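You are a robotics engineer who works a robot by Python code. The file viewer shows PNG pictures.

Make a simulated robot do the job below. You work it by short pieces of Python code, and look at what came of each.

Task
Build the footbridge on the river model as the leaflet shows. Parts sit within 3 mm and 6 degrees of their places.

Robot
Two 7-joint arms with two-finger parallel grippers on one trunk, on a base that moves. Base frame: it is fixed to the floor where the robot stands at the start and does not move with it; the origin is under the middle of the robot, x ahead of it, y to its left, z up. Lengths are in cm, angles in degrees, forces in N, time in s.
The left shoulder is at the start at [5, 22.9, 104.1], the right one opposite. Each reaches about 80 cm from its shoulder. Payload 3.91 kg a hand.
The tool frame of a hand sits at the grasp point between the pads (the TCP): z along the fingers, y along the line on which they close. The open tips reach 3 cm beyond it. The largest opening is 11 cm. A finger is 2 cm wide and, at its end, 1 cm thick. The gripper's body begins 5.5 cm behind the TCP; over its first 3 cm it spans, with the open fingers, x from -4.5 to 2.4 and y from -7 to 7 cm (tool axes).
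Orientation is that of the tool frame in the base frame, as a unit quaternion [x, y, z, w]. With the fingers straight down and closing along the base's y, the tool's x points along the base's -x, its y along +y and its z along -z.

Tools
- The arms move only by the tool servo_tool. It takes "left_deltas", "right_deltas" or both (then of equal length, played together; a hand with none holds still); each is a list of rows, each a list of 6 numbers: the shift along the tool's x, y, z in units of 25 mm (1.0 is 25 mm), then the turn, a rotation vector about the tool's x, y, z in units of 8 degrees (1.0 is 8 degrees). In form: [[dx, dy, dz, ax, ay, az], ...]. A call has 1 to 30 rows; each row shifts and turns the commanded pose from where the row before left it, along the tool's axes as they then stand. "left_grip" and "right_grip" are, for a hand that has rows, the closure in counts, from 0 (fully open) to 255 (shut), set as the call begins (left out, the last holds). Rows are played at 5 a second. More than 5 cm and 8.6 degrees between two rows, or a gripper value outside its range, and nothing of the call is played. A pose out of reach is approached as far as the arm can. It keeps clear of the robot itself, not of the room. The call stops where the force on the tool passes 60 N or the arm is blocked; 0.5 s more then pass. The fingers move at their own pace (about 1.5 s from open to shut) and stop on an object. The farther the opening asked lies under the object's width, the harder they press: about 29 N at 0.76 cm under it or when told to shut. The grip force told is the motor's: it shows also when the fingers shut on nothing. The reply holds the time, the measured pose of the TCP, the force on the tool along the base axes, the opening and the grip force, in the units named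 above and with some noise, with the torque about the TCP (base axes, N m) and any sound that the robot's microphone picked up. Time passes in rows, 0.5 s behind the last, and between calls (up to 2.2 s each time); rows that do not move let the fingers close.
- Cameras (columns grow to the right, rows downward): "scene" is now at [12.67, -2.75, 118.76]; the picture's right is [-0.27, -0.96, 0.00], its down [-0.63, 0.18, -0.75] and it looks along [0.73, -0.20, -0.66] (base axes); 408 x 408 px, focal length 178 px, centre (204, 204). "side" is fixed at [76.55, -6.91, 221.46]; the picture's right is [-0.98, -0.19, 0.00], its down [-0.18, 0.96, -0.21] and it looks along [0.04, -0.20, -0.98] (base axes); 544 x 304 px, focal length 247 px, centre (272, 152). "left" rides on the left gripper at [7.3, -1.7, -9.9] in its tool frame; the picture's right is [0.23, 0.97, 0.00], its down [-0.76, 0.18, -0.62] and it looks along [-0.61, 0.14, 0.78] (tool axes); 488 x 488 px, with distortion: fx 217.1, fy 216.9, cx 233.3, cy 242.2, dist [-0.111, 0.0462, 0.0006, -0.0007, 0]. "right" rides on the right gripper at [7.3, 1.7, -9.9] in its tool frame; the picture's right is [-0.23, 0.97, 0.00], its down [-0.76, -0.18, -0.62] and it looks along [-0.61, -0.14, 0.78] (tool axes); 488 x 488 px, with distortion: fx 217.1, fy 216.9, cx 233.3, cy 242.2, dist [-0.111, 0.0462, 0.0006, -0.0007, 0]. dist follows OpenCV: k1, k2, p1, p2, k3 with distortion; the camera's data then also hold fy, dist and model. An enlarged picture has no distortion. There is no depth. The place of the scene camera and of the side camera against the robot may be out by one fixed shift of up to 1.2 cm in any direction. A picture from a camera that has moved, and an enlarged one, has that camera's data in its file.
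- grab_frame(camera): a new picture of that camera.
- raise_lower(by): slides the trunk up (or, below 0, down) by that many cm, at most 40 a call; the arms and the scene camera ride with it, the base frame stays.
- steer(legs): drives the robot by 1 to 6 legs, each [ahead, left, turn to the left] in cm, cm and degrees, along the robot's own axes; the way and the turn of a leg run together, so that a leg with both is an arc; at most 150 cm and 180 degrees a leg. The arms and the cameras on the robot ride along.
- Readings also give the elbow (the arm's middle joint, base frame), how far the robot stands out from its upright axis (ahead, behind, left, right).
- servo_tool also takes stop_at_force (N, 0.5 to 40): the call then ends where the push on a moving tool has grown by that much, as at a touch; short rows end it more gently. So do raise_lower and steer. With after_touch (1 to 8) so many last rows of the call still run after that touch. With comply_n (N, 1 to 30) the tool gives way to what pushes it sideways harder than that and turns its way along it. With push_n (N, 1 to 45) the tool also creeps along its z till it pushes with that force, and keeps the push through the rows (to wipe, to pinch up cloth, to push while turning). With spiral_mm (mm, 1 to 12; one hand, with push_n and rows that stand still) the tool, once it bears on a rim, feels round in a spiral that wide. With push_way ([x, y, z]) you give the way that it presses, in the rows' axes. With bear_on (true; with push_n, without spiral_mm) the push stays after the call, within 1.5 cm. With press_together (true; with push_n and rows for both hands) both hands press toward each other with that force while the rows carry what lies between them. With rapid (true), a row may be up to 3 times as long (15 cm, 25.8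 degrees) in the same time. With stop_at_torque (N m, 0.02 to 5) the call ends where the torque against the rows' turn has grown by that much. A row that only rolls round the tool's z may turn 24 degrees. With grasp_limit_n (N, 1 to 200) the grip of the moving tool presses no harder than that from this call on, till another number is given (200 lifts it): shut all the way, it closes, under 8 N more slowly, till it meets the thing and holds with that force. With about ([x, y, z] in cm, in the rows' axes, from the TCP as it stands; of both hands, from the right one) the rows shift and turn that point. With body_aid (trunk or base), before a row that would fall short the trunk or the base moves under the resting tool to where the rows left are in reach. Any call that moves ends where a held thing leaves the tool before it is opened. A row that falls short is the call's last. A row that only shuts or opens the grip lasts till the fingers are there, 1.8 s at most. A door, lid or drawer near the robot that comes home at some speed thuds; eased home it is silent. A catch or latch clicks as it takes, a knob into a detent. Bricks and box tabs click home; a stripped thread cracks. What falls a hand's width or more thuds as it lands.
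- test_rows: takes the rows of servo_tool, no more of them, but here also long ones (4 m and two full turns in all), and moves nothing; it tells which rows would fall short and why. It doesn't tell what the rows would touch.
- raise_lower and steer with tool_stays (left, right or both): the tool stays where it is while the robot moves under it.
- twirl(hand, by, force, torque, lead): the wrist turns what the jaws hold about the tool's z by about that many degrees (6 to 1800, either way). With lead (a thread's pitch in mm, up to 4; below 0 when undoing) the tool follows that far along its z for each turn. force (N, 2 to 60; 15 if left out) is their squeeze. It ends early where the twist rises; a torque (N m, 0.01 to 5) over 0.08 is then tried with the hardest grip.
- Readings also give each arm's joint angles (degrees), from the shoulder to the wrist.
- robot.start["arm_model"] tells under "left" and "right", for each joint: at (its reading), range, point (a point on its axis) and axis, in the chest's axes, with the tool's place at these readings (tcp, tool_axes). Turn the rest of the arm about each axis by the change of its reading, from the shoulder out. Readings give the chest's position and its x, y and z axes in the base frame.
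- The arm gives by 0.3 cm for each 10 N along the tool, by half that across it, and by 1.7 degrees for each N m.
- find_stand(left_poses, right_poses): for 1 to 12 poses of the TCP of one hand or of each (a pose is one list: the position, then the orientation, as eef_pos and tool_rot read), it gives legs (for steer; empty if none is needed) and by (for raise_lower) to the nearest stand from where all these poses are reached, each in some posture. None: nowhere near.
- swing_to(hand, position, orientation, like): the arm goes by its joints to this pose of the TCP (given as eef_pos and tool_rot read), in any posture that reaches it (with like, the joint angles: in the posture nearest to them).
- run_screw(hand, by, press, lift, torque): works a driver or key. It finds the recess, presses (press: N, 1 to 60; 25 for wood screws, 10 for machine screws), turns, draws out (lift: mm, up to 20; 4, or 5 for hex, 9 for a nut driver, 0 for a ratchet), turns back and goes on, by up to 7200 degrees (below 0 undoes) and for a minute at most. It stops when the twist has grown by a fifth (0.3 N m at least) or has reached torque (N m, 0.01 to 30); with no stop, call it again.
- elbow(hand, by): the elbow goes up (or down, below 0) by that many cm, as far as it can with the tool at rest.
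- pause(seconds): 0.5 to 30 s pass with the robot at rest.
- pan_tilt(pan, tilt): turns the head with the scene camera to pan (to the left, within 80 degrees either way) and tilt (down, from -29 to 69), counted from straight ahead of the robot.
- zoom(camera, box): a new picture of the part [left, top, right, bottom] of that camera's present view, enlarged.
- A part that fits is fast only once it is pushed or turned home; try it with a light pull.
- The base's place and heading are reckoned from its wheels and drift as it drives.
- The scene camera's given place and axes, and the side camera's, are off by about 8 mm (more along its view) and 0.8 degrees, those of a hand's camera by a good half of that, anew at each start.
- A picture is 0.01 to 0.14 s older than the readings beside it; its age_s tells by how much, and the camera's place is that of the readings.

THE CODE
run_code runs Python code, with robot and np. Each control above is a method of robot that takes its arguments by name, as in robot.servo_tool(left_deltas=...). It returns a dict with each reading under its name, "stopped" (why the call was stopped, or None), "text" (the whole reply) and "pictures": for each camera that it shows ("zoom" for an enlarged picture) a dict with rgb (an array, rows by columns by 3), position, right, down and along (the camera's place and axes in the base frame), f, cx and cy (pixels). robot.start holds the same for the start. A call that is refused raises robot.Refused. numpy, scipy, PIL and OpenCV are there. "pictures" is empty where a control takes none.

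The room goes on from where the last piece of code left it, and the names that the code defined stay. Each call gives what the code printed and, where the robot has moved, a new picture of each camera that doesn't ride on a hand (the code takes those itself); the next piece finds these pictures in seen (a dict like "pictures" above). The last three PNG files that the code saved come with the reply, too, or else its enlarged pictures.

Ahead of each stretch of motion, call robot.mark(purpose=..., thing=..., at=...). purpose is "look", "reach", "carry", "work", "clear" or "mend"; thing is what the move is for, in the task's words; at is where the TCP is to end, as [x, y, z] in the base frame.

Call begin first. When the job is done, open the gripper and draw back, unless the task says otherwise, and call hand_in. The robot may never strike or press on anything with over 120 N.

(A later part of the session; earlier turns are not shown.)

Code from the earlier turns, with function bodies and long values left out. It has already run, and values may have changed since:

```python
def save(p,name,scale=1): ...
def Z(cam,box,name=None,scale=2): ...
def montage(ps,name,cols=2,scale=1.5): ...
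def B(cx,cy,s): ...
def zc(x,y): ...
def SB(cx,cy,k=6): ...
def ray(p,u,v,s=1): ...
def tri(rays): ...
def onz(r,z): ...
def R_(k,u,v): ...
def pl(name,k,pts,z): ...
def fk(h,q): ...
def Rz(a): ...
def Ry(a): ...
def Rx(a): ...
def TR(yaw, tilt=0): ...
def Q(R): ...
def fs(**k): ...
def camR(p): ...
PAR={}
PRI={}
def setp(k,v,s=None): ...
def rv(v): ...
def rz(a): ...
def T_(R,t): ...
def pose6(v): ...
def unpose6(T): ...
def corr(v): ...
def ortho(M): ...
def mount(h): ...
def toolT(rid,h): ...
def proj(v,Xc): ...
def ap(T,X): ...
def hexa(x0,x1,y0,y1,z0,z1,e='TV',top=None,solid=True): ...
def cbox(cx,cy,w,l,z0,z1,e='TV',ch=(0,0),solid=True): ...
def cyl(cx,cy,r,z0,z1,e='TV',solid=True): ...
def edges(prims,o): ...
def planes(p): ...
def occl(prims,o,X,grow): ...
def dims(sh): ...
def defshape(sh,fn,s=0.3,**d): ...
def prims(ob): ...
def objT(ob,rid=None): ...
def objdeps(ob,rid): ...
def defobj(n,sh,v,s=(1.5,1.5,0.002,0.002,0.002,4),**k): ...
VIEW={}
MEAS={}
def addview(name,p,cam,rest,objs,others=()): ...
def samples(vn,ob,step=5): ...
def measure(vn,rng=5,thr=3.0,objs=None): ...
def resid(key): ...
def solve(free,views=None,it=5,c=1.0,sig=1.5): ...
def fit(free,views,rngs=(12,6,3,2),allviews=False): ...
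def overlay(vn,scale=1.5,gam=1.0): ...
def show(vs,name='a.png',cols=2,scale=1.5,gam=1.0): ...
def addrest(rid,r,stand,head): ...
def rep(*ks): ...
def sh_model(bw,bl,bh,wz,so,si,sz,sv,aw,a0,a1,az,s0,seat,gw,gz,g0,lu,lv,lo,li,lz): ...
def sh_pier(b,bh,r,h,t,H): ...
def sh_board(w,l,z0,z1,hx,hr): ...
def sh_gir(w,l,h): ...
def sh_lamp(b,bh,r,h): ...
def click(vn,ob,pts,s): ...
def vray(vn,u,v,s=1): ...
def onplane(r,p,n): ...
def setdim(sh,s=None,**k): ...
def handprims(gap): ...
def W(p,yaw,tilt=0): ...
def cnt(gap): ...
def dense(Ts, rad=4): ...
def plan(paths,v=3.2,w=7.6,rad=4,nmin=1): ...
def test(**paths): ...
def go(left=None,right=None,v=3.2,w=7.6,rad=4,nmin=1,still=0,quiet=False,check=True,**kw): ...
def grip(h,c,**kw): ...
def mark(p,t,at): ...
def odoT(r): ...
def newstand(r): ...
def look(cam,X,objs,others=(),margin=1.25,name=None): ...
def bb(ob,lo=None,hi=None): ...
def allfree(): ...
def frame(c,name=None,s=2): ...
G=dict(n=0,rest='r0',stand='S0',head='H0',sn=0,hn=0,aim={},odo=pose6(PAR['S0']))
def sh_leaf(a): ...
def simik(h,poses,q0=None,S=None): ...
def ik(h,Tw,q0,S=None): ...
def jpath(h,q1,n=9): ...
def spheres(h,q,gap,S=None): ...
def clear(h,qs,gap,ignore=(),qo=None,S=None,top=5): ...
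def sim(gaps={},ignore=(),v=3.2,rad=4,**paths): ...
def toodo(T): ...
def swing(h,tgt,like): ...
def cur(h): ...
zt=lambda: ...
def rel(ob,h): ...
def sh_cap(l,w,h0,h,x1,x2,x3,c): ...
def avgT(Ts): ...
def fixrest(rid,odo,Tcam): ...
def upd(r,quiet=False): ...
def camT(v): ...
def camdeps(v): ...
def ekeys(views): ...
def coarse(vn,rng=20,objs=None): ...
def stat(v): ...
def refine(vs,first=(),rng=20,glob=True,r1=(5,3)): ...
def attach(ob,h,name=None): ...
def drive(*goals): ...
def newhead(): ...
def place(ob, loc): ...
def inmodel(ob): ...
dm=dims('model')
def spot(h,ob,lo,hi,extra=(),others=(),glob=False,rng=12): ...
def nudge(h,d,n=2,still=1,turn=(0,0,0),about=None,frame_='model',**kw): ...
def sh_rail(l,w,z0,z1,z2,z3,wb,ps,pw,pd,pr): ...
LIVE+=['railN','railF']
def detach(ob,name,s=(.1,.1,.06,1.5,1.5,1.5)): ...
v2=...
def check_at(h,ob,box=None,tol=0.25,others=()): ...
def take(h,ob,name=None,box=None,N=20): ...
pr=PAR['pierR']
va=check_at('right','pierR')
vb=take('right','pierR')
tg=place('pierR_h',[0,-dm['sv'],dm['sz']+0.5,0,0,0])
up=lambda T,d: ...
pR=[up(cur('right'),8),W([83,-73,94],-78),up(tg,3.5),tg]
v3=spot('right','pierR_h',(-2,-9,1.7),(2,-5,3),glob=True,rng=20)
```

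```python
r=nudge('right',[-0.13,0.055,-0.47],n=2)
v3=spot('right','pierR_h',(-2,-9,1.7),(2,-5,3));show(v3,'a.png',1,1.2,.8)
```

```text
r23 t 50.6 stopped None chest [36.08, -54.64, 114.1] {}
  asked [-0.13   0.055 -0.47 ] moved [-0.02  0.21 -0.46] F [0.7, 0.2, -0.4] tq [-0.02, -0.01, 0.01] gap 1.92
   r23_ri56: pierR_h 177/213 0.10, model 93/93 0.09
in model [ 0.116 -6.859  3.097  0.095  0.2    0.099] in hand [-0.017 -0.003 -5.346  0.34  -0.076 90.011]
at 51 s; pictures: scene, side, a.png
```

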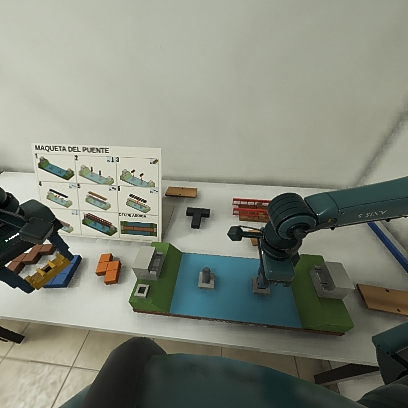

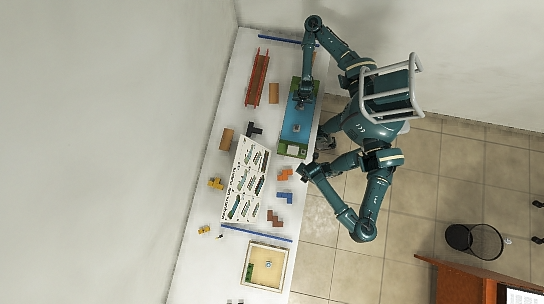

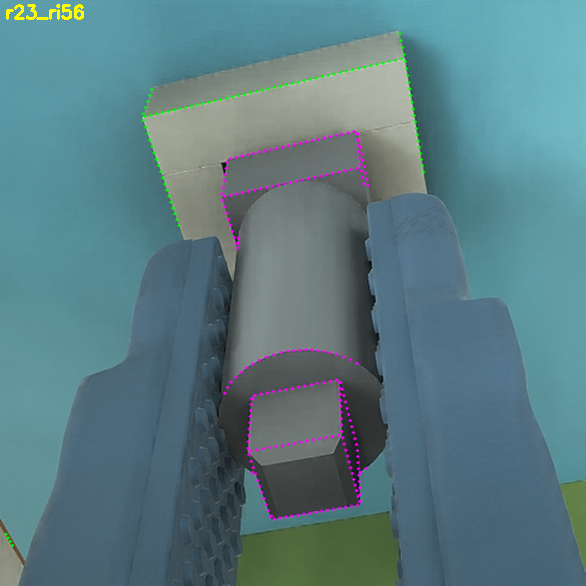

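```python
def align(h,ob,goal,lo,hi,tol=0.045,maxit=3,dz=-0.04,extra=(),others=(),gain=0.9):
    vs=None
    for i in range(maxit):
        e=np.array(goal() if callable(goal) else goal)-inmodel(ob)[:2]
        if np.all(np.abs(e)<=tol):return True,vs
        nudge(h,[e[0]*gain,e[1]*gain,dz if i==0 else 0],n=1,still=2);vs=spot(h,ob,lo,hi,extra,others)
    e=np.array(goal() if callable(goal) else goal)-inmodel(ob)[:2]
    return bool(np.all(np.abs(e)<=tol)),vs
ok,v3=align('right','pierR_h',[0,-dims('model')['sv']],(-2,-9,1.7),(2,-5,3),maxit=2,dz=-0.07)
if ok:
    r=nudge('right',[0,0,-1.55],n=10,stop_at_force=4);v3=spot('right','pierR_h',(-2,-9,1.7),(2,-5,3))
show(v3,'a.png',1,1.2,.8)
```

```text
r24 t 51.3 stopped None chest [36.08, -54.63, 114.1] {'left_mean force': [0.14, 0.24, -0.19], 'right_mean force': [0.08, 0.56, -0.19]}
  asked [-0.104 -0.131 -0.07 ] moved [-0.1  -0.22  0.03] F [-0.2, -0.5, 0.3] tq [-0.01, -0.02, 0.02] gap 1.92
   r24_ri57: pierR_h 170/205 0.10, model 122/122 0.09
in model [ 0.021 -7.075  3.08   0.119  0.243  0.157] in hand [-0.013 -0.01  -5.353  0.362 -0.034 90.013]
r25 t 52.0 stopped None chest [36.08, -54.64, 114.1] {'left_mean force': [0.0, -0.04, 0.12], 'right_mean force': [0.13, 0.12, -0.18]}
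  asked [-0.019  0.064  0.   ] moved [-0.08  0.09 -0.03] F [0.8, 0.9, -0.3] tq [0.0, 0.03, -0.02] gap 1.92
   r25_ri58: pierR_h 178/208 0.07, model 103/105 0.10
in model [-0.091 -6.982  3.074  0.108  0.223  0.142] in hand [-0.017 -0.003 -5.345  0.344 -0.071 90.02 ]
at 52 s; pictures: scene, side, a.png
```

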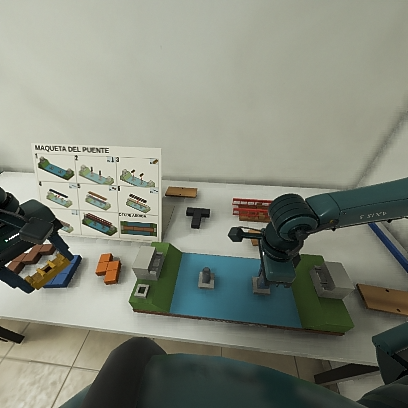

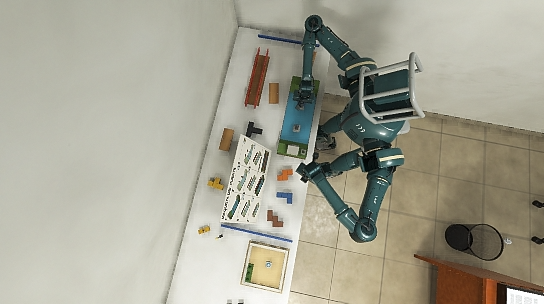

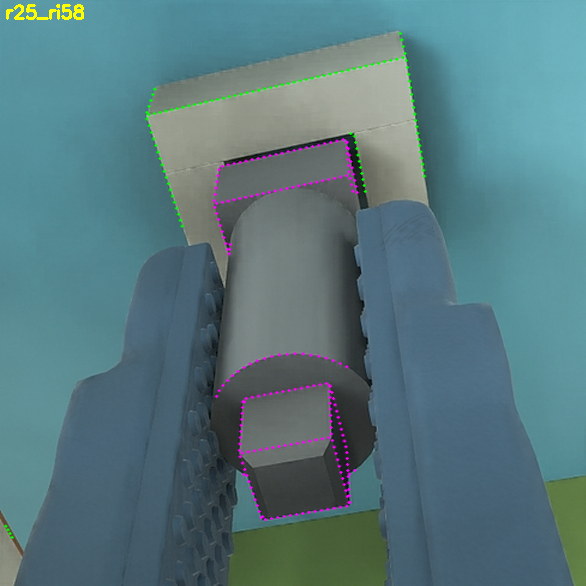

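```python
def steps(h,ds,still=1,**kw):
    T=cur(h);Rm=objT('model')[:3,:3];rows=[[float(x) for x in np.r_[T[:3,:3].T@Rm@np.array(d,float)/2.5,0,0,0]] for d in ds]
    r=robot.servo_tool(**{h+'_deltas':rows+[[0]*6]*still},**kw);r={k:v for k,v in r.items() if not k.startswith('stopped in')};upd(r,True)
    print('  asked',np.round(np.sum(ds,0),3),'moved',np.round(Rm.T@(cur(h)[:3,3]-T[:3,3]),2),'F',r[h+'_ft_force'],'tq',r[h+'_wrist_torque'],'gap',r[h+'_finger_gap']);return r
r=steps('right',[[0.06,-0.015,-0.03],[0,0,-0.07]]+[[0,0,-0.17]]*9,stop_at_force=4)
v3=spot('right','pierR_h',(-2,-9,1.7),(2,-5,3));show(v3,'a.png',1,1.2,.8)
```

```text
r26 t 54.8 stopped stopped in row 11 (right hand): the force on the tool changed by as much as was asked; the commanded pose now lies on the row's line, as far along as the tool got chest [36.07, -54.64, 114.1] {}
  asked [ 0.06  -0.015 -1.63 ] moved [ 0.07 -0.01 -1.4 ] F [0.3, -0.4, -0.2] tq [-0.01, 0.02, 0.0] gap 1.92
   r26_ri59: pierR_h 128/168 0.12, model 89/89 0.09
in model [-0.001 -6.915  1.687  0.831  0.163  0.192] in hand [-0.102  0.001 -5.332  1.069 -0.086 90.059]
at 55 s; pictures: scene, side, a.png
```

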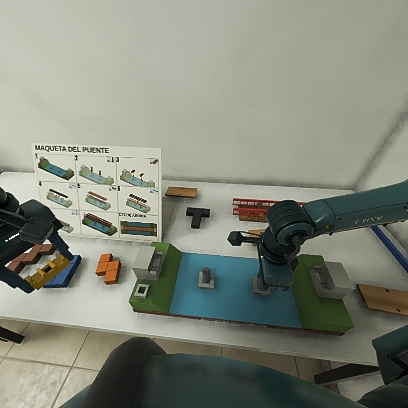

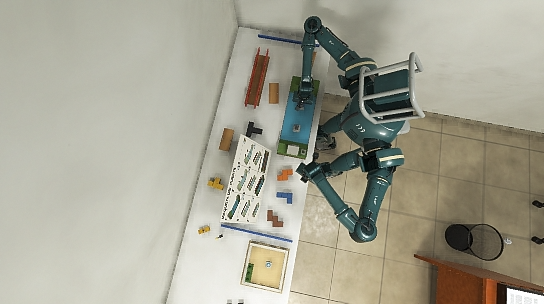

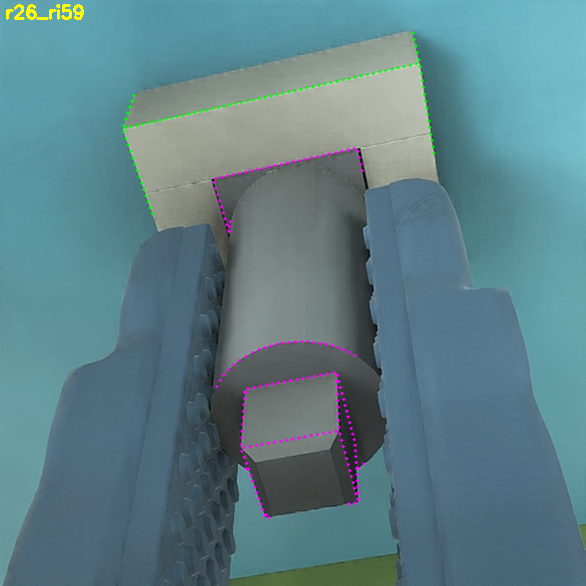

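```python
def dropview(*vs):
    for v in vs:
        VIEW[v]['objs']=[]
        for k in [k for k in MEAS if k[0]==v]:del MEAS[k]
dropview(*v3);solve(['pierR_h'])
defobj('P2','pier',[0,-7,1.67,0,0,0],(.04,.04,.03,.5,.5,1.2),on='model');LIVE.append('P2')
PRI['P1']=(np.array([0,7,1.67,0,0,0.]),np.array([.04,.04,.03,.5,.5,1.2]))
mark('clear','pier',[89,-77,99]);r=grip('right',cnt(3.6))
dp=dims('pier');tg=place('cap1_h',[0,-7,1.67+dp['H']+2.0,0,0,180])
pR=[up(cur('right'),9),W([89,-77,99],-30)];pL=[W([67,-38,99],75),up(tg,3),tg]
sim(right=pR,left=pL,rad=3)
```

```text
r27 t 55.4 stopped None chest [36.08, -54.64, 114.1] {'left_mean force': [0.2, -0.33, -0.06], 'right_mean force': [-0.44, 0.04, 0.05]}
  left [ 62.95 -23.06  99.94  -0.11   0.09  65.7 ] F [-0.7, -1.3, -0.6] gap 5.96 16.8 elb [ 41.  -3. 122.] q [ 116.   54. -110.  124.  -77.   83.  -69.]
  right [ 70.64 -65.62  86.97  -0.3   -0.25 -90.84] F [0.7, -0.3, -0.6] gap 3.59 0.0 elb [ 73. -94. 114.] q [  91.   64. -111.  139. -105.   77.    8.]
right 5 [ 71.6 -66.2  95.7] q [ 103.   68. -102.  140.  -87.   86.    0.] elb [ 71. -96. 117.] err 0.000
right 11 [ 81.  -72.   97.7] q [ 105.   76. -101.  123.  -85.   91.  -55.] elb [ 68. -99. 116.] err 0.000
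right 17 [ 89. -77.  99.] q [ 105.   75. -101.  104.  -85.   93. -100.] elb [ 68. -99. 116.] err 0.000
  clear right [('P2', (-0.1, 'finger', 2)), ('model', (1.0, 'finger', 0)), ('otherarm', (3.5, 'cam', 16)), ('table', (3.9, 'finger', 0)), ('P1', (7.0, 'cam', 0))]
left 5 [ 66.2 -35.1  99.2] q [ 113.   30. -106.  120.  -75.   77.  -43.] elb [ 51. -10. 124.] err 0.000
left 11 [ 68.9 -52.8  97.7] q [ 110.   -3. -103.  100.  -72.   74.  -20.] elb [ 61. -25. 124.] err 0.000
left 17 [ 70.6 -65.7  93.6] q [ 95. -23. -97.  74. -83.  83. -12.] elb [ 63. -35. 116.] err 0.114
  clear left [('P2', (2.5, 'finger', 17)), ('otherarm', (3.5, 'cam', 16)), ('model', (4.3, 'finger', 8)), ('P1', (6.0, 'finger', 13)), ('boardM', (9.2, 'finger', 17))]
17 left hand would fall short: row 16 (row 16: joint 2 at its end (1 is at the shoulder); short by 1.8 cm and 0.0 degrees; no clear posture reaches the last pose from here; it does with the base -7.1 cm ahead and -7.1 to the left; with body_aid the robot looks for a place from which the rows are in reach)
at 55 s; pictures: scene, side
```

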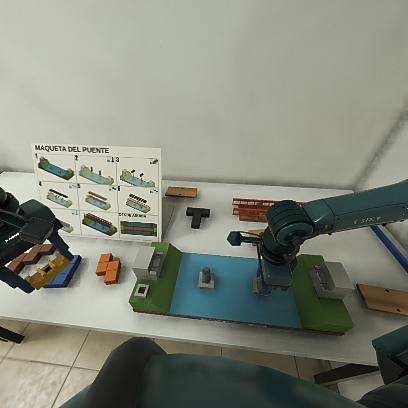

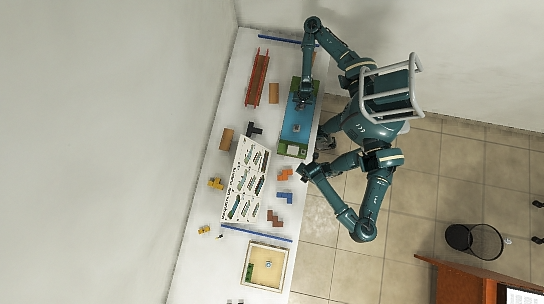

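```python
tg=place('cap1_h',[0,7,1.67+dp['H']+2.2,0,0,180])
pR=[up(cur('right'),9),W([85,-72,99],-25)];pL=[W([67,-38,99],75),up(tg,3),tg]
sim(right=pR,left=pL,rad=3)
mark('carry','pier cap',up(tg,-3.3));r=go(right=pR,left=pL,rad=3,still=1)
v2=refine([look('left',np.r_[bb('cap1_h'),bb('P1',(-2,-2,0),(2,2,6.7))],['cap1_h','P1','model'],margin=1.1),look('left',bb('P2',(-2,-2,0),(2,2,6.7)),['P2','model']),
  look('scene',bb('P1',(-3,-3,0),(3,3,11)),['P1','model'],['cap1_h']),look('scene',bb('P2',(-3,-3,0),(3,3,7)),['P2','model']),look('right',bb('boardM'),['boardM'])],['cap1_h','P1','P2'])
rep('P1','P2','cap1_h',*ekeys(v2));print(inmodel('cap1_h'));show(v2,'a.png',3,1.2,.8)
```

```text
right 4 [ 71.9 -66.2  96. ] q [ 103.   68. -102.  139.  -86.   87.   -3.] elb [ 71. -96. 117.] err 0.000
right 8 [ 78.3 -69.   97.6] q [ 105.   72. -101.  128.  -85.   90.  -48.] elb [ 69. -98. 117.] err 0.000
right 13 [ 85. -72.  99.] q [ 105.   72. -100.  114.  -84.   92.  -93.] elb [ 69. -98. 117.] err 0.000
  clear right [('P2', (0.1, 'finger', 0)), ('model', (1.0, 'finger', 0)), ('otherarm', (3.4, 'cam', 11)), ('table', (3.9, 'finger', 0)), ('P1', (7.0, 'cam', 0))]
left 4 [ 65.3 -31.7  99.4] q [ 114.   37. -107.  122.  -75.   78.  -49.] elb [ 49.  -7. 124.] err 0.000
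left 8 [ 68.3 -42.7  98.2] q [ 111.   15. -105.  111.  -74.   75.  -29.] elb [ 57. -16. 125.] err 0.000
left 13 [ 70.9 -51.7  93.8] q [ 107.   -3. -107.   97.  -75.   71.  -16.] elb [ 62. -25. 122.] err 0.001
  clear left [('P1', (2.6, 'finger', 13)), ('otherarm', (3.4, 'cam', 11)), ('model', (4.0, 'finger', 8)), ('table', (10.7, 'finger', 13)), ('P2', (10.7, 'body', 13))]
13 every row is in reach
r28 t 58.6 stopped None chest [36.07, -54.65, 114.1] {}
  left [ 70.91 -51.78  93.7    0.21  -0.5   89.32] F [-0.2, -0.1, -0.1] gap 5.96 17.2 elb [ 61. -24. 122.] q [ 106.   -3. -107.   97.  -75.   71.  -16.]
  right [ 84.91 -72.1   99.16   0.14   0.1  -25.13] F [1.2, 0.4, -0.2] gap 3.59 0.2 elb [ 70. -97. 117.] q [104.  72. -99. 114. -84.  92. -92.]
  miss left [ 0.05 -0.12 -0.08] [0.09 0.17 0.22]
  miss right [-0.09 -0.1   0.16] [ 0.17  0.04 -0.13]
   r28_le60: cap1_h 389/409 0.24, P1 98/137 0.12, model 142/142 0.13
   r28_le61: model 236/246 0.21
   r28_sc62: P1 8/13 0.51, model 91/90 0.16
   r28_sc63: P2 60/73 0.13, model 129/130 0.21
   r28_ri64: boardM 296/328 0.16
P1 [ 0.008  7.042  1.682 -0.057  0.127  0.272] sd [0.012 0.013 0.02  0.14  0.154 0.514]
P2 [ 0.008 -6.98   1.669 -0.269  0.09   0.007] sd [0.031 0.026 0.029 0.28  0.315 1.06 ]
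cap1_h [-0.032  0.005 -3.285  0.48  -0.053 89.937] sd [0.028 0.023 0.043 0.154 0.165 0.102]
e_r28_left [-0.014 -0.015 -0.057 -0.048  0.019  0.052] sd [0.033 0.031 0.039 0.056 0.056 0.05 ]
e_r28_right [ 0.024 -0.014 -0.002  0.008  0.     0.   ] sd [0.031 0.03  0.041 0.057 0.057 0.056]
e_r28_scene [ 0.021 -0.     0.006 -0.011  0.003  0.005] sd [0.051 0.048 0.057 0.028 0.029 0.027]
[   0.055    6.907   10.542   -0.      -0.319 -179.868]
at 59 s; pictures: scene, side, a.png
```

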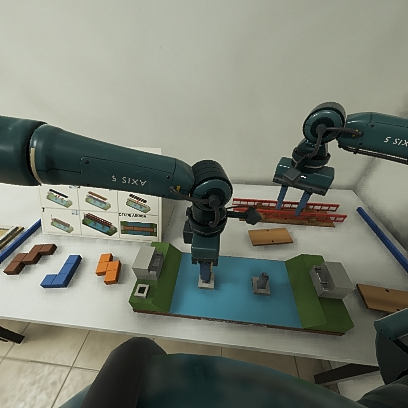

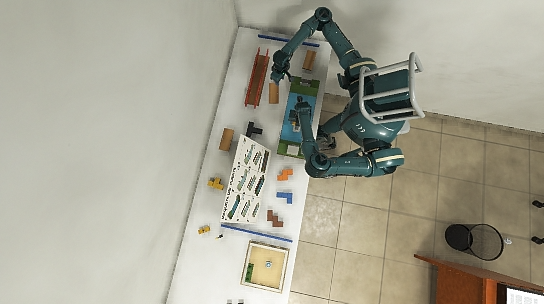

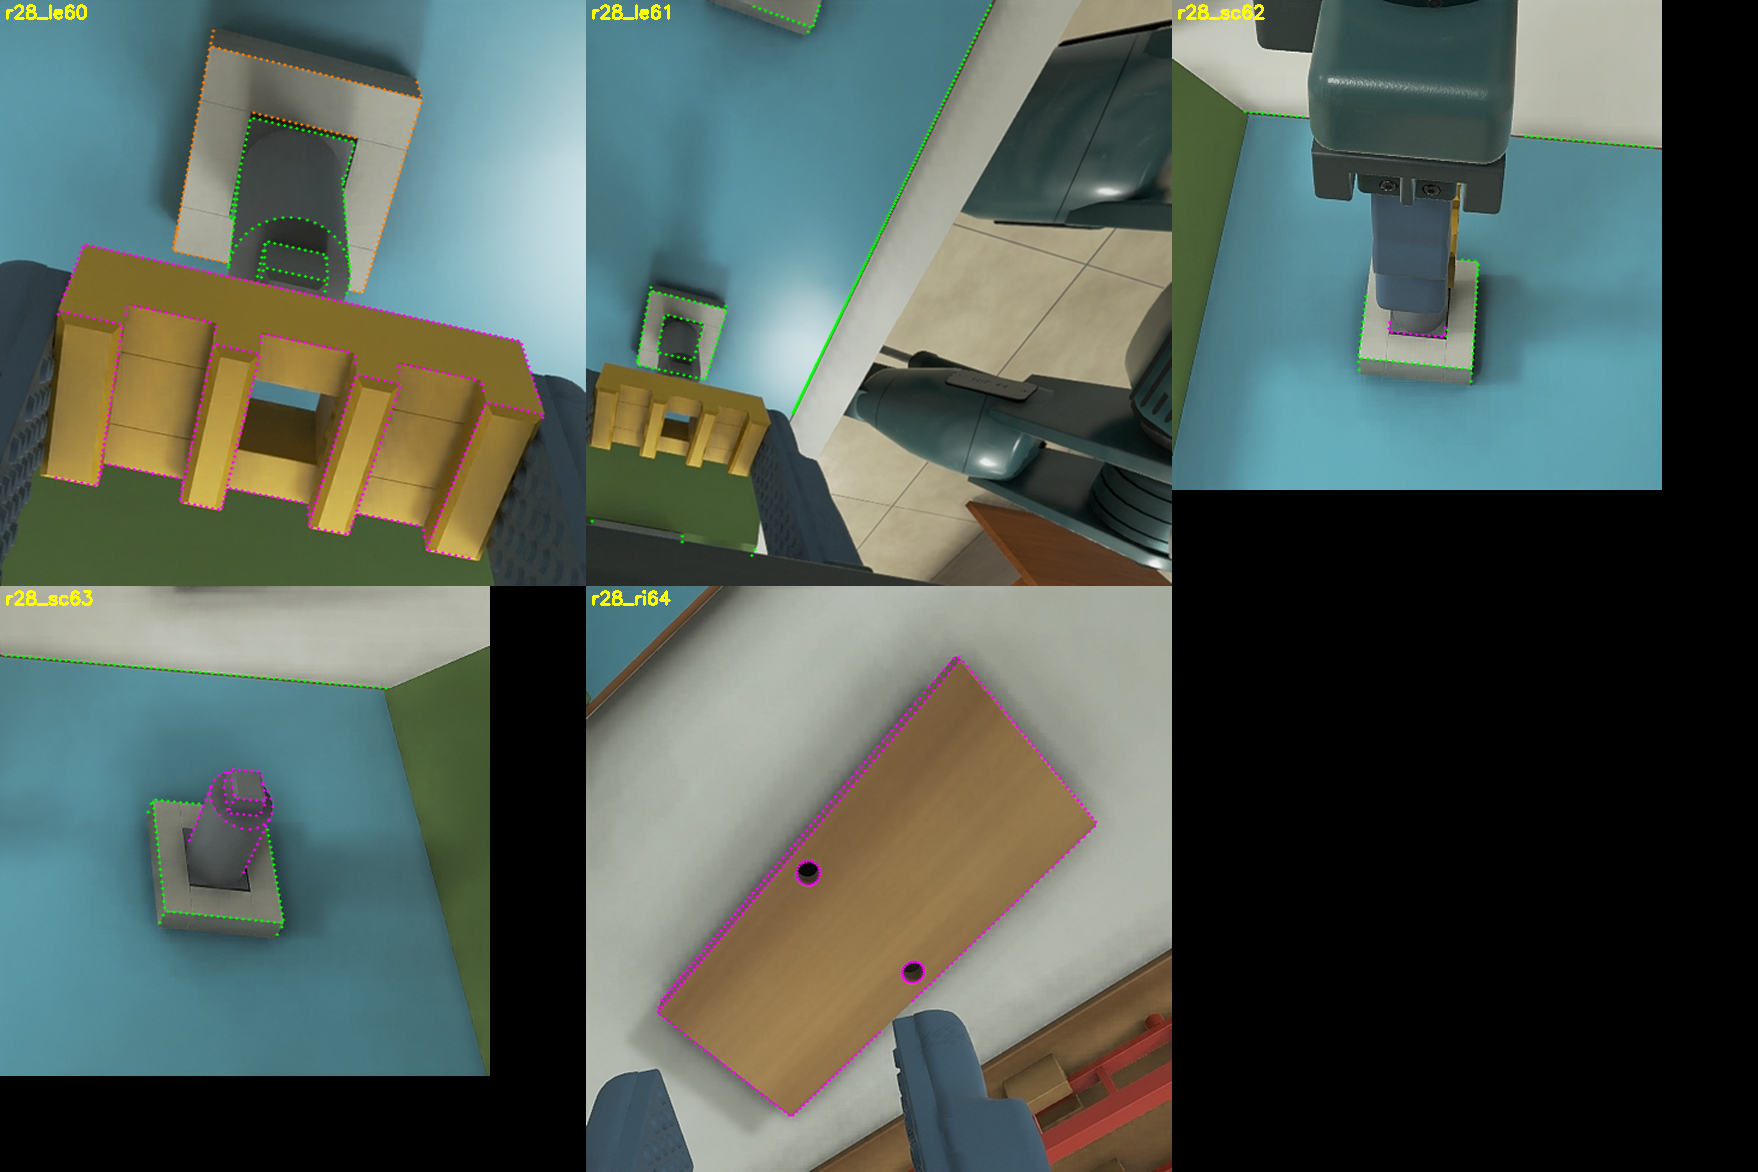

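```python
dropview('r28_le61')
def tenon(Pn): return ap(pose6(PAR[Pn]),[0,0,dims('pier')['H']])
e=tenon('P1')+[0,0,0.25]-inmodel('cap1_h')[:3]
r=steps('left',[e*[.5,.5,.4],e*[.5,.5,.4],e*[0,0,.2]])
v3=spot('left','cap1_h',(-2,5,1.7),(2,9,3),extra=['P1']);e=tenon('P1')-inmodel('cap1_h')[:3];print(e)
if np.abs(e[:2]).max()<0.13:
    r=steps('left',[[e[0]*.7,e[1]*.7,-0.08]]+[[0,0,-0.17]]*9,stop_at_force=4)
    v3+=spot('left','cap1_h',(-2,5,1.7),(2,9,3),extra=['P1'])
show(v3,'a.png',2,1.5,.8)
```

```text
r29 t 59.6 stopped None chest [36.08, -54.64, 114.1] {}
  asked [-0.033  0.141 -1.959] moved [-0.02  0.15 -1.98] F [-0.1, 0.3, -1.0] tq [0.02, 0.02, 0.0] gap 5.96
   r29_le65: cap1_h 377/427 0.19, model 131/132 0.15, P1 75/94 0.20
in model [   0.022    7.103    8.581    0.219   -0.325 -179.849] in hand [-0.038  0.006 -3.272  0.719 -0.141 89.961]
[ 0.0004 -0.0545 -0.2478]
r30 t 62.4 stopped stopped in row 11 (left hand): the force on the tool changed by as much as was asked; the commanded pose now lies on the row's line, as far along as the tool got chest [36.07, -54.64, 114.09] {}
  asked [ 0.    -0.038 -1.61 ] moved [ 0.02 -0.13 -1.33] F [-0.9, 0.0, 0.3] tq [0.03, -0.03, -0.01] gap 5.96
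   r30_le66: cap1_h 372/427 0.18, model 124/125 0.15, P1 43/62 0.25
in model [   0.004    7.018    7.269    0.295   -0.243 -179.85 ] in hand [-0.04   0.006 -3.271  0.743 -0.153 89.959]
at 62 s; pictures: scene, side, a.png
```

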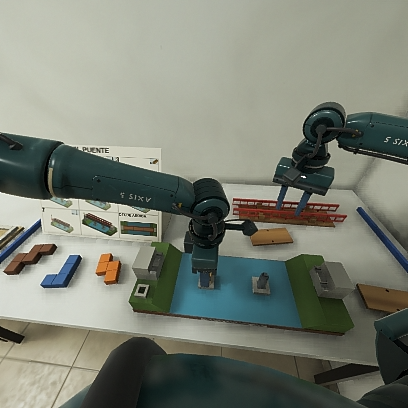

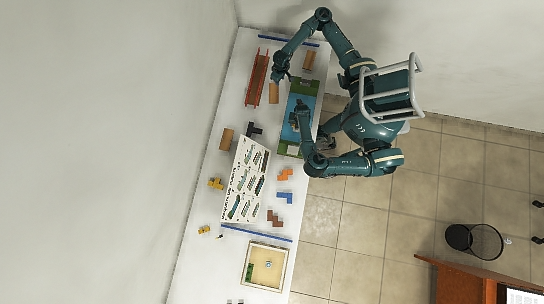

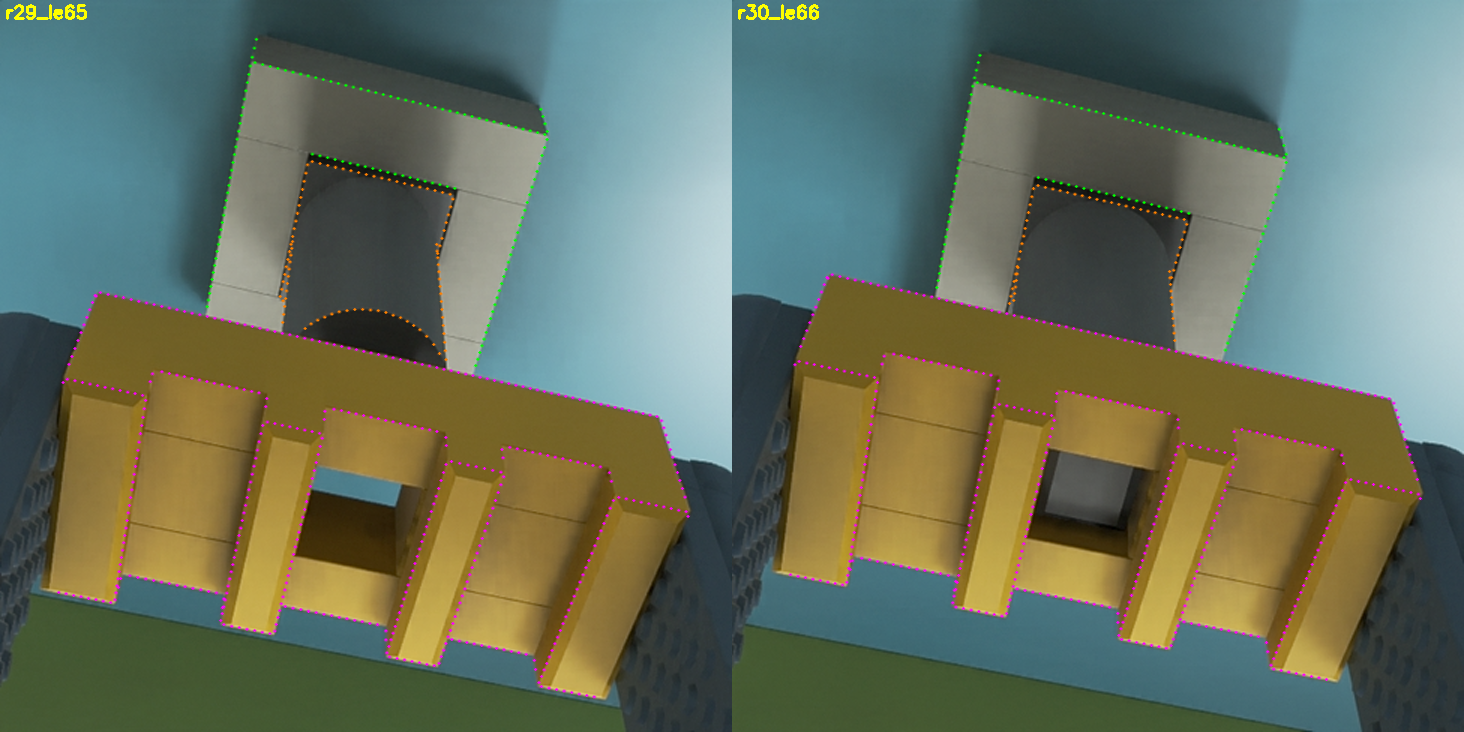

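```python
detach('cap1_h','C1');mark('clear','pier cap',[66,-30,100]);r=grip('left',cnt(7.6))
def ol(T): To=toodo(T);return [float(x) for x in To[:3,3]]+Q(To[:3,:3])
def fsw(left=None,right=None):
    k={}
    if left:k['left_poses']=[ol(T) for T in left]
    if right:k['right_poses']=[ol(T) for T in right]
    r=robot.find_stand(**k);v=PAR[G['stand']];c=np.array([v[0],v[1],v[5]])
    if r['legs'] is None:print(None);return
    for l in r['legs']: c=c+np.r_[(rz(c[2]+l[2]/2)@[l[0],l[1],0])[:2],l[2]]
    print(r['legs'],r['by'],'->',np.round(c,1))
cp=PAR['cap2'];gl=PAR['girL'];Tc2=W([cp[0],cp[1],83.3],cp[5]+90);Tg=W([gl[0],gl[1],83.6],gl[5]-90)
fsw([Tc2],[Tg]);fsw([Tc2]);fsw([W([115,14,84],90)],[W([98,-25,100],0)]);fsw([W([112,14,84],90)],[W([104,-30,100],0)])
frame('left','a.png',2);pp=Z('side',[300,70,420,200],'b.png',2)
addview('r31_si',pp,'side',G['rest'],[])
```

```text
r31 t 63.0 stopped None chest [36.08, -54.64, 114.1] {'left_mean force': [0.09, -0.19, 0.25], 'right_mean force': [-0.27, -0.21, -0.31]}
  left [ 70.9  -51.69  90.46   0.14  -0.44  89.22] F [-0.6, 0.0, 0.5] gap 7.57 0.1 elb [ 62. -24. 120.] q [ 103.   -4. -110.   97.  -78.   68.  -15.]
  right [ 84.89 -72.09  99.17   0.13   0.1  -25.18] F [0.5, 0.3, 0.0] gap 3.59 0.1 elb [ 70. -97. 117.] q [104.  72. -99. 114. -84.  92. -92.]
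None
[[22.5, 52.5, 0.0], [0.0, 0.0, -90.0]] -10.0 -> [ 38.3   2.1 -69.3]
None
None
at 63 s; pictures: scene, side, a.png, b.png
```

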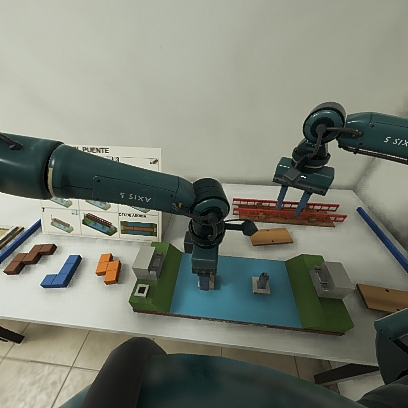

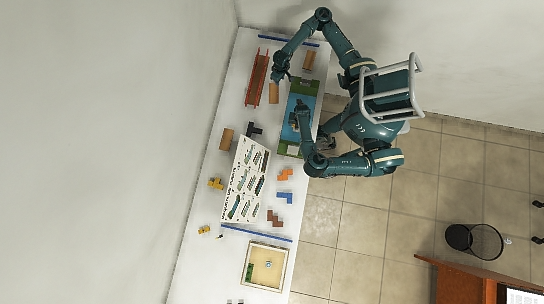

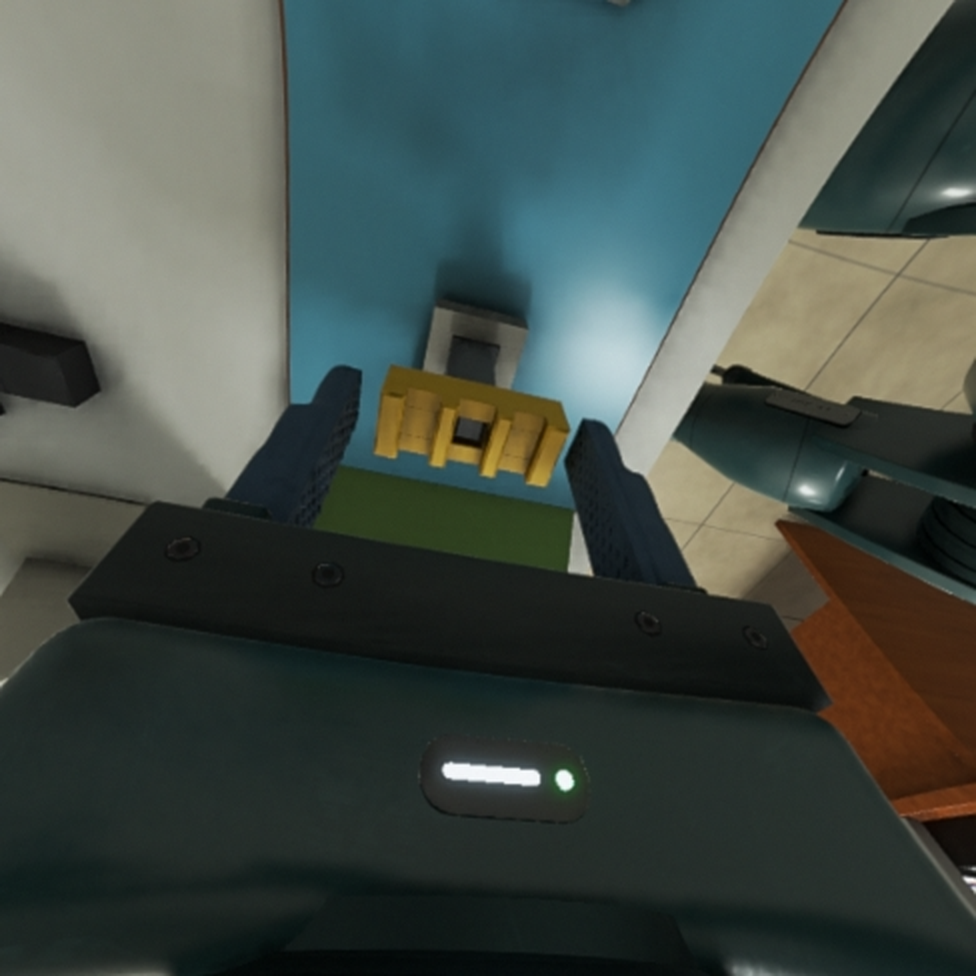

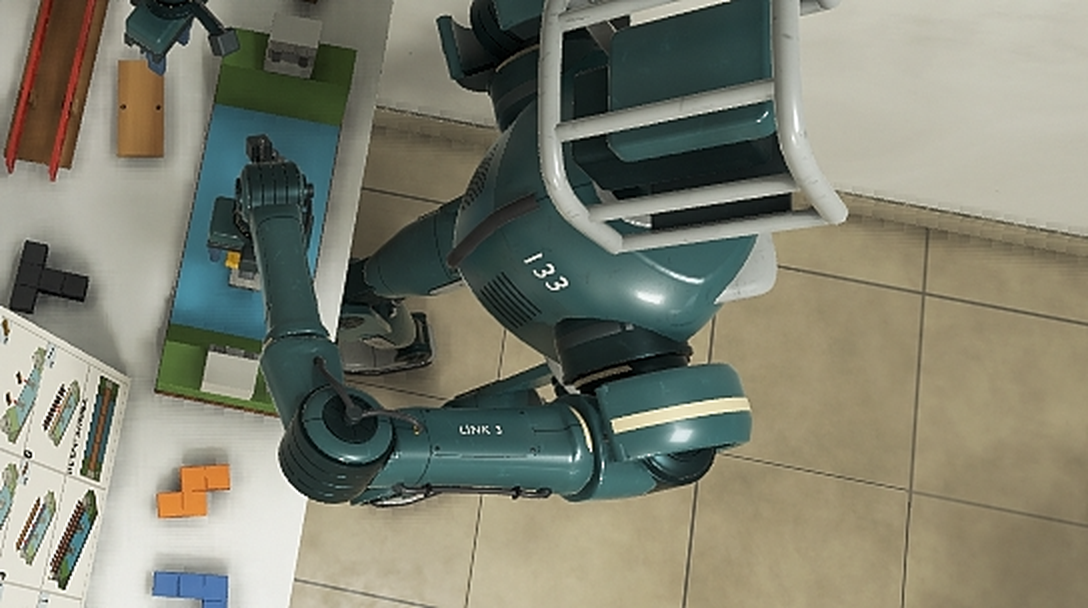

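```python
def CW(p,yaw,tilt=0):
    v=PAR[G['stand']];q=rz(v[5])@[p[0],p[1],0]+[v[0],v[1],p[2]];return W(q,yaw+v[5],tilt)
pL=[up(cur('left'),7),CW([37,20,100],100)];pR=[CW([40,-25,100],-110)]
sim(left=pL,right=pR,rad=3)
r=go(left=pL,right=pR,rad=3,v=3.8)
v2=refine([look('scene',bb('C1',(-4,-4,-5),(4,4,2)),['C1','model'],['P1']),look('right',bb('model',(-4,-10,2),(4,10,9)),['C1','model','P2'],['P1'])],['C1']);rep('C1','P2')
mark('reach','pier cap',Tc2);r=drive((44.5,10,-21))
v3=[look('scene',np.r_[bb('lamp'),bb('cap2')],['lamp','cap2','girL'],['leaf']),look('left',bb('girL',(-1,-18,0),(1,5,2)),['girL']),look('right',bb('model',(-8,10,0),(8,24,11)),['model']),look('scene',bb('model',(-8,4,0),(8,24,11)),['model','C1'])]
v3=[v for v in v3 if v];show(v2+v3,'a.png',3,1.1)
```

```text
left 4 [ 69.9 -47.9  97.8] q [ 111.    5. -105.  103.  -72.   74.  -14.] elb [ 60. -21. 125.] err 0.000
left 8 [ 66.7 -35.8  98.9] q [ 115.   28. -109.  118.  -73.   74.  -10.] elb [ 52. -11. 126.] err 0.000
left 13 [ 63.4 -23.2 100. ] q [ 120.   52. -115.  123.  -75.   80.  -14.] elb [ 41.  -4. 124.] err 0.000
  clear left [('C1', (0.2, 'finger', 0)), ('P1', (2.1, 'finger', 0)), ('otherarm', (3.8, 'cam', 3)), ('model', (4.1, 'finger', 6)), ('table', (7.4, 'finger', 0))]
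right 4 [ 84.1 -69.9  99.4] q [105.  69. -99. 115. -83.  92. -70.] elb [ 70. -97. 117.] err 0.000
right 8 [ 83.1 -67.1  99.7] q [105.  65. -99. 116. -82.  91. -43.] elb [ 72. -95. 118.] err 0.000
right 13 [ 82.1 -64.2 100. ] q [106.  60. -99. 117. -81.  90. -14.] elb [ 73. -93. 118.] err 0.000
  clear right [('otherarm', (3.8, 'cam', 3)), ('model', (7.5, 'finger', 6)), ('P2', (8.6, 'finger', 9)), ('C1', (10.2, 'finger', 13)), ('wallR', (10.9, 'upper', 0))]
13 every row is in reach
r32 t 65.8 stopped None chest [36.0, -54.67, 114.06] {}
  left [ 63.36 -23.19  99.92  -0.22   0.   121.03] F [0.3, 0.0, -0.7] gap 7.57 0.0 elb [ 41.  -3. 123.] q [ 120.   53. -114.  123.  -76.   80.  -14.]
  right [ 82.16 -64.15  99.92   0.05  -0.17 -89.2 ] F [0.5, 0.6, 0.5] gap 3.59 0.0 elb [ 74. -92. 118.] q [106.  60. -99. 116. -81.  91. -14.]
  miss left [-0.02  0.02 -0.08] [ 0.11 -0.19  0.33]
  miss right [ 0.07  0.1  -0.08] [-0.17 -0.05  0.1 ]
   r32_sc68: C1 188/196 0.20, model 133/133 0.09
   r32_ri69: C1 194/200 0.16, model 575/590 0.19, P2 50/49 0.24
C1 [  -0.009    7.047    7.225   -0.164   -0.186 -179.775] sd [0.013 0.013 0.019 0.322 0.259 0.141]
P2 [ 0.012 -6.978  1.67  -0.198  0.03  -0.015] sd [0.028 0.024 0.023 0.262 0.29  1.02 ]
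legs [[8.7, 66.5, -41.7]]
r33 t 75.9 stopped stopped in leg 1: the robot was blocked (the scanner: something stands in the base's way); the commanded pose is now the measured one chest [43.91, 7.93, 114.06] {'stops so far': 1, 'stopped in leg 1': "the robot was blocked (the scanner: something stands in the base's way); the commanded pose is now the measured one"}
  left [85.98 13.48 99.9  -0.19 -0.15 80.06] F [0.1, 0.0, -0.5] gap 7.57 0.0 elb [ 82.  44. 123.] q [ 120.   52. -114.  123.  -76.   81.  -14.]
  right [  73.18  -29.76  100.      0.09   -0.2  -129.96] F [-0.3, -0.4, -0.4] gap 3.59 0.1 elb [ 48. -45. 118.] q [106.  60. -99. 116. -81.  91. -14.]
stand [ 44.0933   7.4589 114.089    0.       0.     -20.1107]
at 76 s; pictures: scene, side, a.png
```

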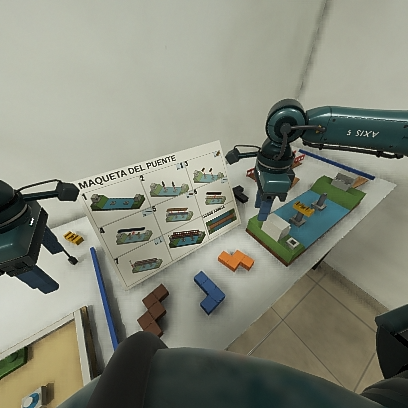

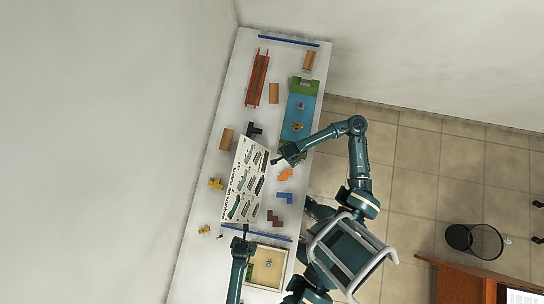

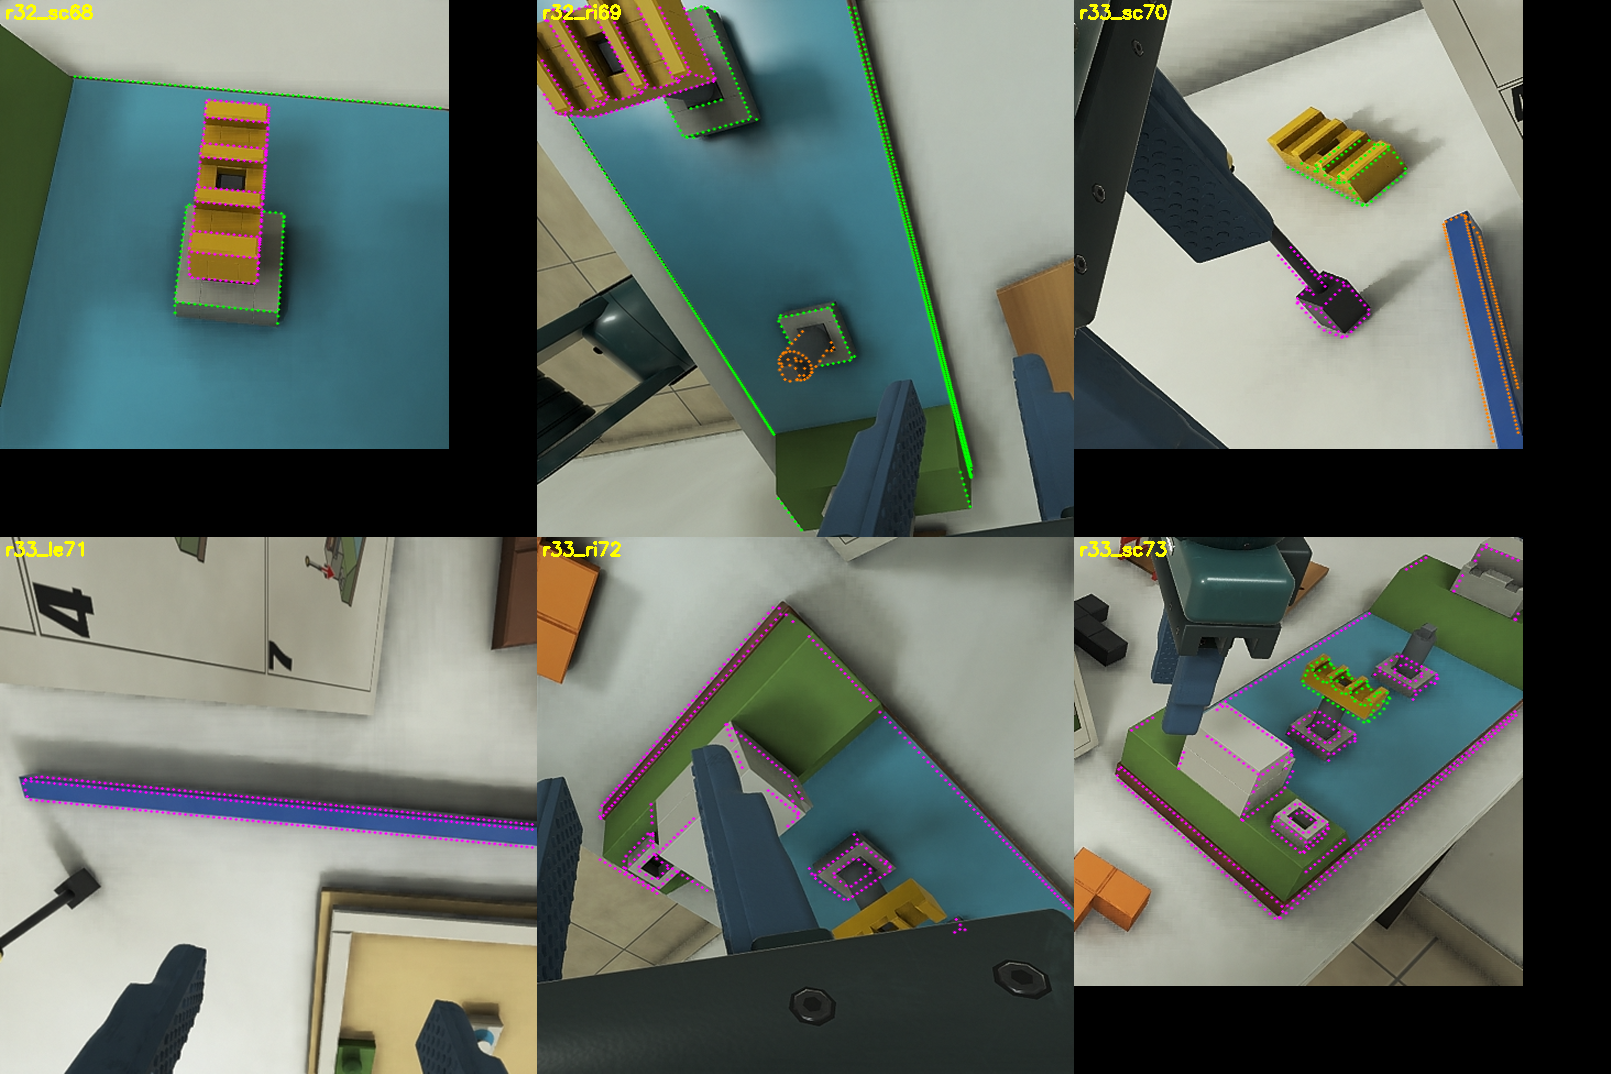

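```python
VIEW['r33_le71']['objs']+=['lamp'];VIEW['r33_ri72']['others']=['P1','C1'];VIEW['r33_sc73']['others']=['P1','P2']
v3=refine(v3,[G['stand'],G['head']],rng=14);rep(G['stand'],'cap2','girL','lamp')
print('leaflet corner',onz(vray('r33_le71',372,716-537,1.1),zt()+.2), onplane(vray('r33_le71',0,682-537,1.1),np.array([83.6,5.7,80]),np.array([26.6,0,-15])))
cp=PAR['cap2'];gl=PAR['girL'];Tc2=W([cp[0],cp[1],zt()+3.3],cp[5]+90)
def girgrasp(g,tilt=15):
    T=W([g[0],g[1],zt()+3.5],g[5]+90,-tilt);T[:2,3]-=T[:2,2]*2.4;return T
Tg=girgrasp(gl);print(Tg)
pL=[W([100,19,101],100),up(Tc2,14),up(Tc2,3.3)];pR=[W([74,-2,97],-165,-8),up(Tg,3.3)]
sim(left=pL,right=pR,gaps=dict(right=3))
```

```text
r33_sc70: lamp 60/68 0.25, cap2 74/78 0.23, girL 138/178 0.10
   r33_le71: girL 210/278 0.17, lamp 51/57 0.23
   r33_ri72: model 323/335 0.21
   r33_sc73: model 374/422 0.28, C1 73/78 0.23
S4 [ 43.898   7.628 114.09    0.001   0.001 -20.178] sd [0.094 0.089 0.083 0.045 0.046 0.074]
cap2 [110.943  14.352   0.      0.      0.     29.115] sd [0.092 0.094 0.002 0.002 0.002 0.15 ]
girL [82.6   10.72   0.     0.     0.    88.338] sd [0.087 0.07  0.002 0.002 0.002 0.074]
lamp [101.23   15.58    0.      0.      0.     34.671] sd [0.089 0.085 0.002 0.002 0.002 0.401]
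leaflet corner [83.618   6.0704 80.1546] [93.3045  5.8264 97.2094]
[[ 0.9655 -0.029   0.2587 81.979 ]
 [-0.028  -0.9996 -0.0075 10.7385]
 [ 0.2588  0.     -0.9659 83.4546]
 [ 0.      0.      0.      1.    ]]
left 5 [ 95.8  17.4 100.7] q [ 118.   54. -116.  104.  -75.   83.  -21.] elb [ 82.  44. 123.] err 0.000
left 10 [107.8  15.7  98.3] q [ 108.   38. -116.   68.  -71.   82.  -21.] elb [ 86.  36. 121.] err 0.000
left 16 [110.9  14.4  86.6] q [  93.   30. -117.   52.  -71.   71.  -22.] elb [ 87.  31. 115.] err 0.000
  clear left [('cap2', (1.7, 'finger', 16)), ('wallB', (2.1, 'cam', 16)), ('leaf', (2.3, 'cam', 4)), ('lamp', (3.2, 'finger', 10)), ('table', (3.5, 'finger', 16))]
right 5 [ 73.5 -16.4  98.6] q [104.  43. -98. 125. -83.  82.  28.] elb [ 56. -42. 120.] err 0.000
right 10 [74.9 -0.9 95.9] q [102.  13. -99. 119. -91.  76.  72.] elb [ 67. -31. 120.] err 0.000
right 16 [82.  10.7 86.8] q [  91.  -14. -107.   90. -105.   72.   90.] elb [ 72. -17. 114.] err 0.001
  clear right [('leaf', (2.0, 'finger', 16)), ('girL', (2.1, 'finger', 16)), ('table', (3.8, 'finger', 16)), ('model', (5.6, 'finger', 1)), ('otherarm', (11.0, 'fore', 16))]
16 every row is in reach
at 76 s; pictures: scene, side
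```

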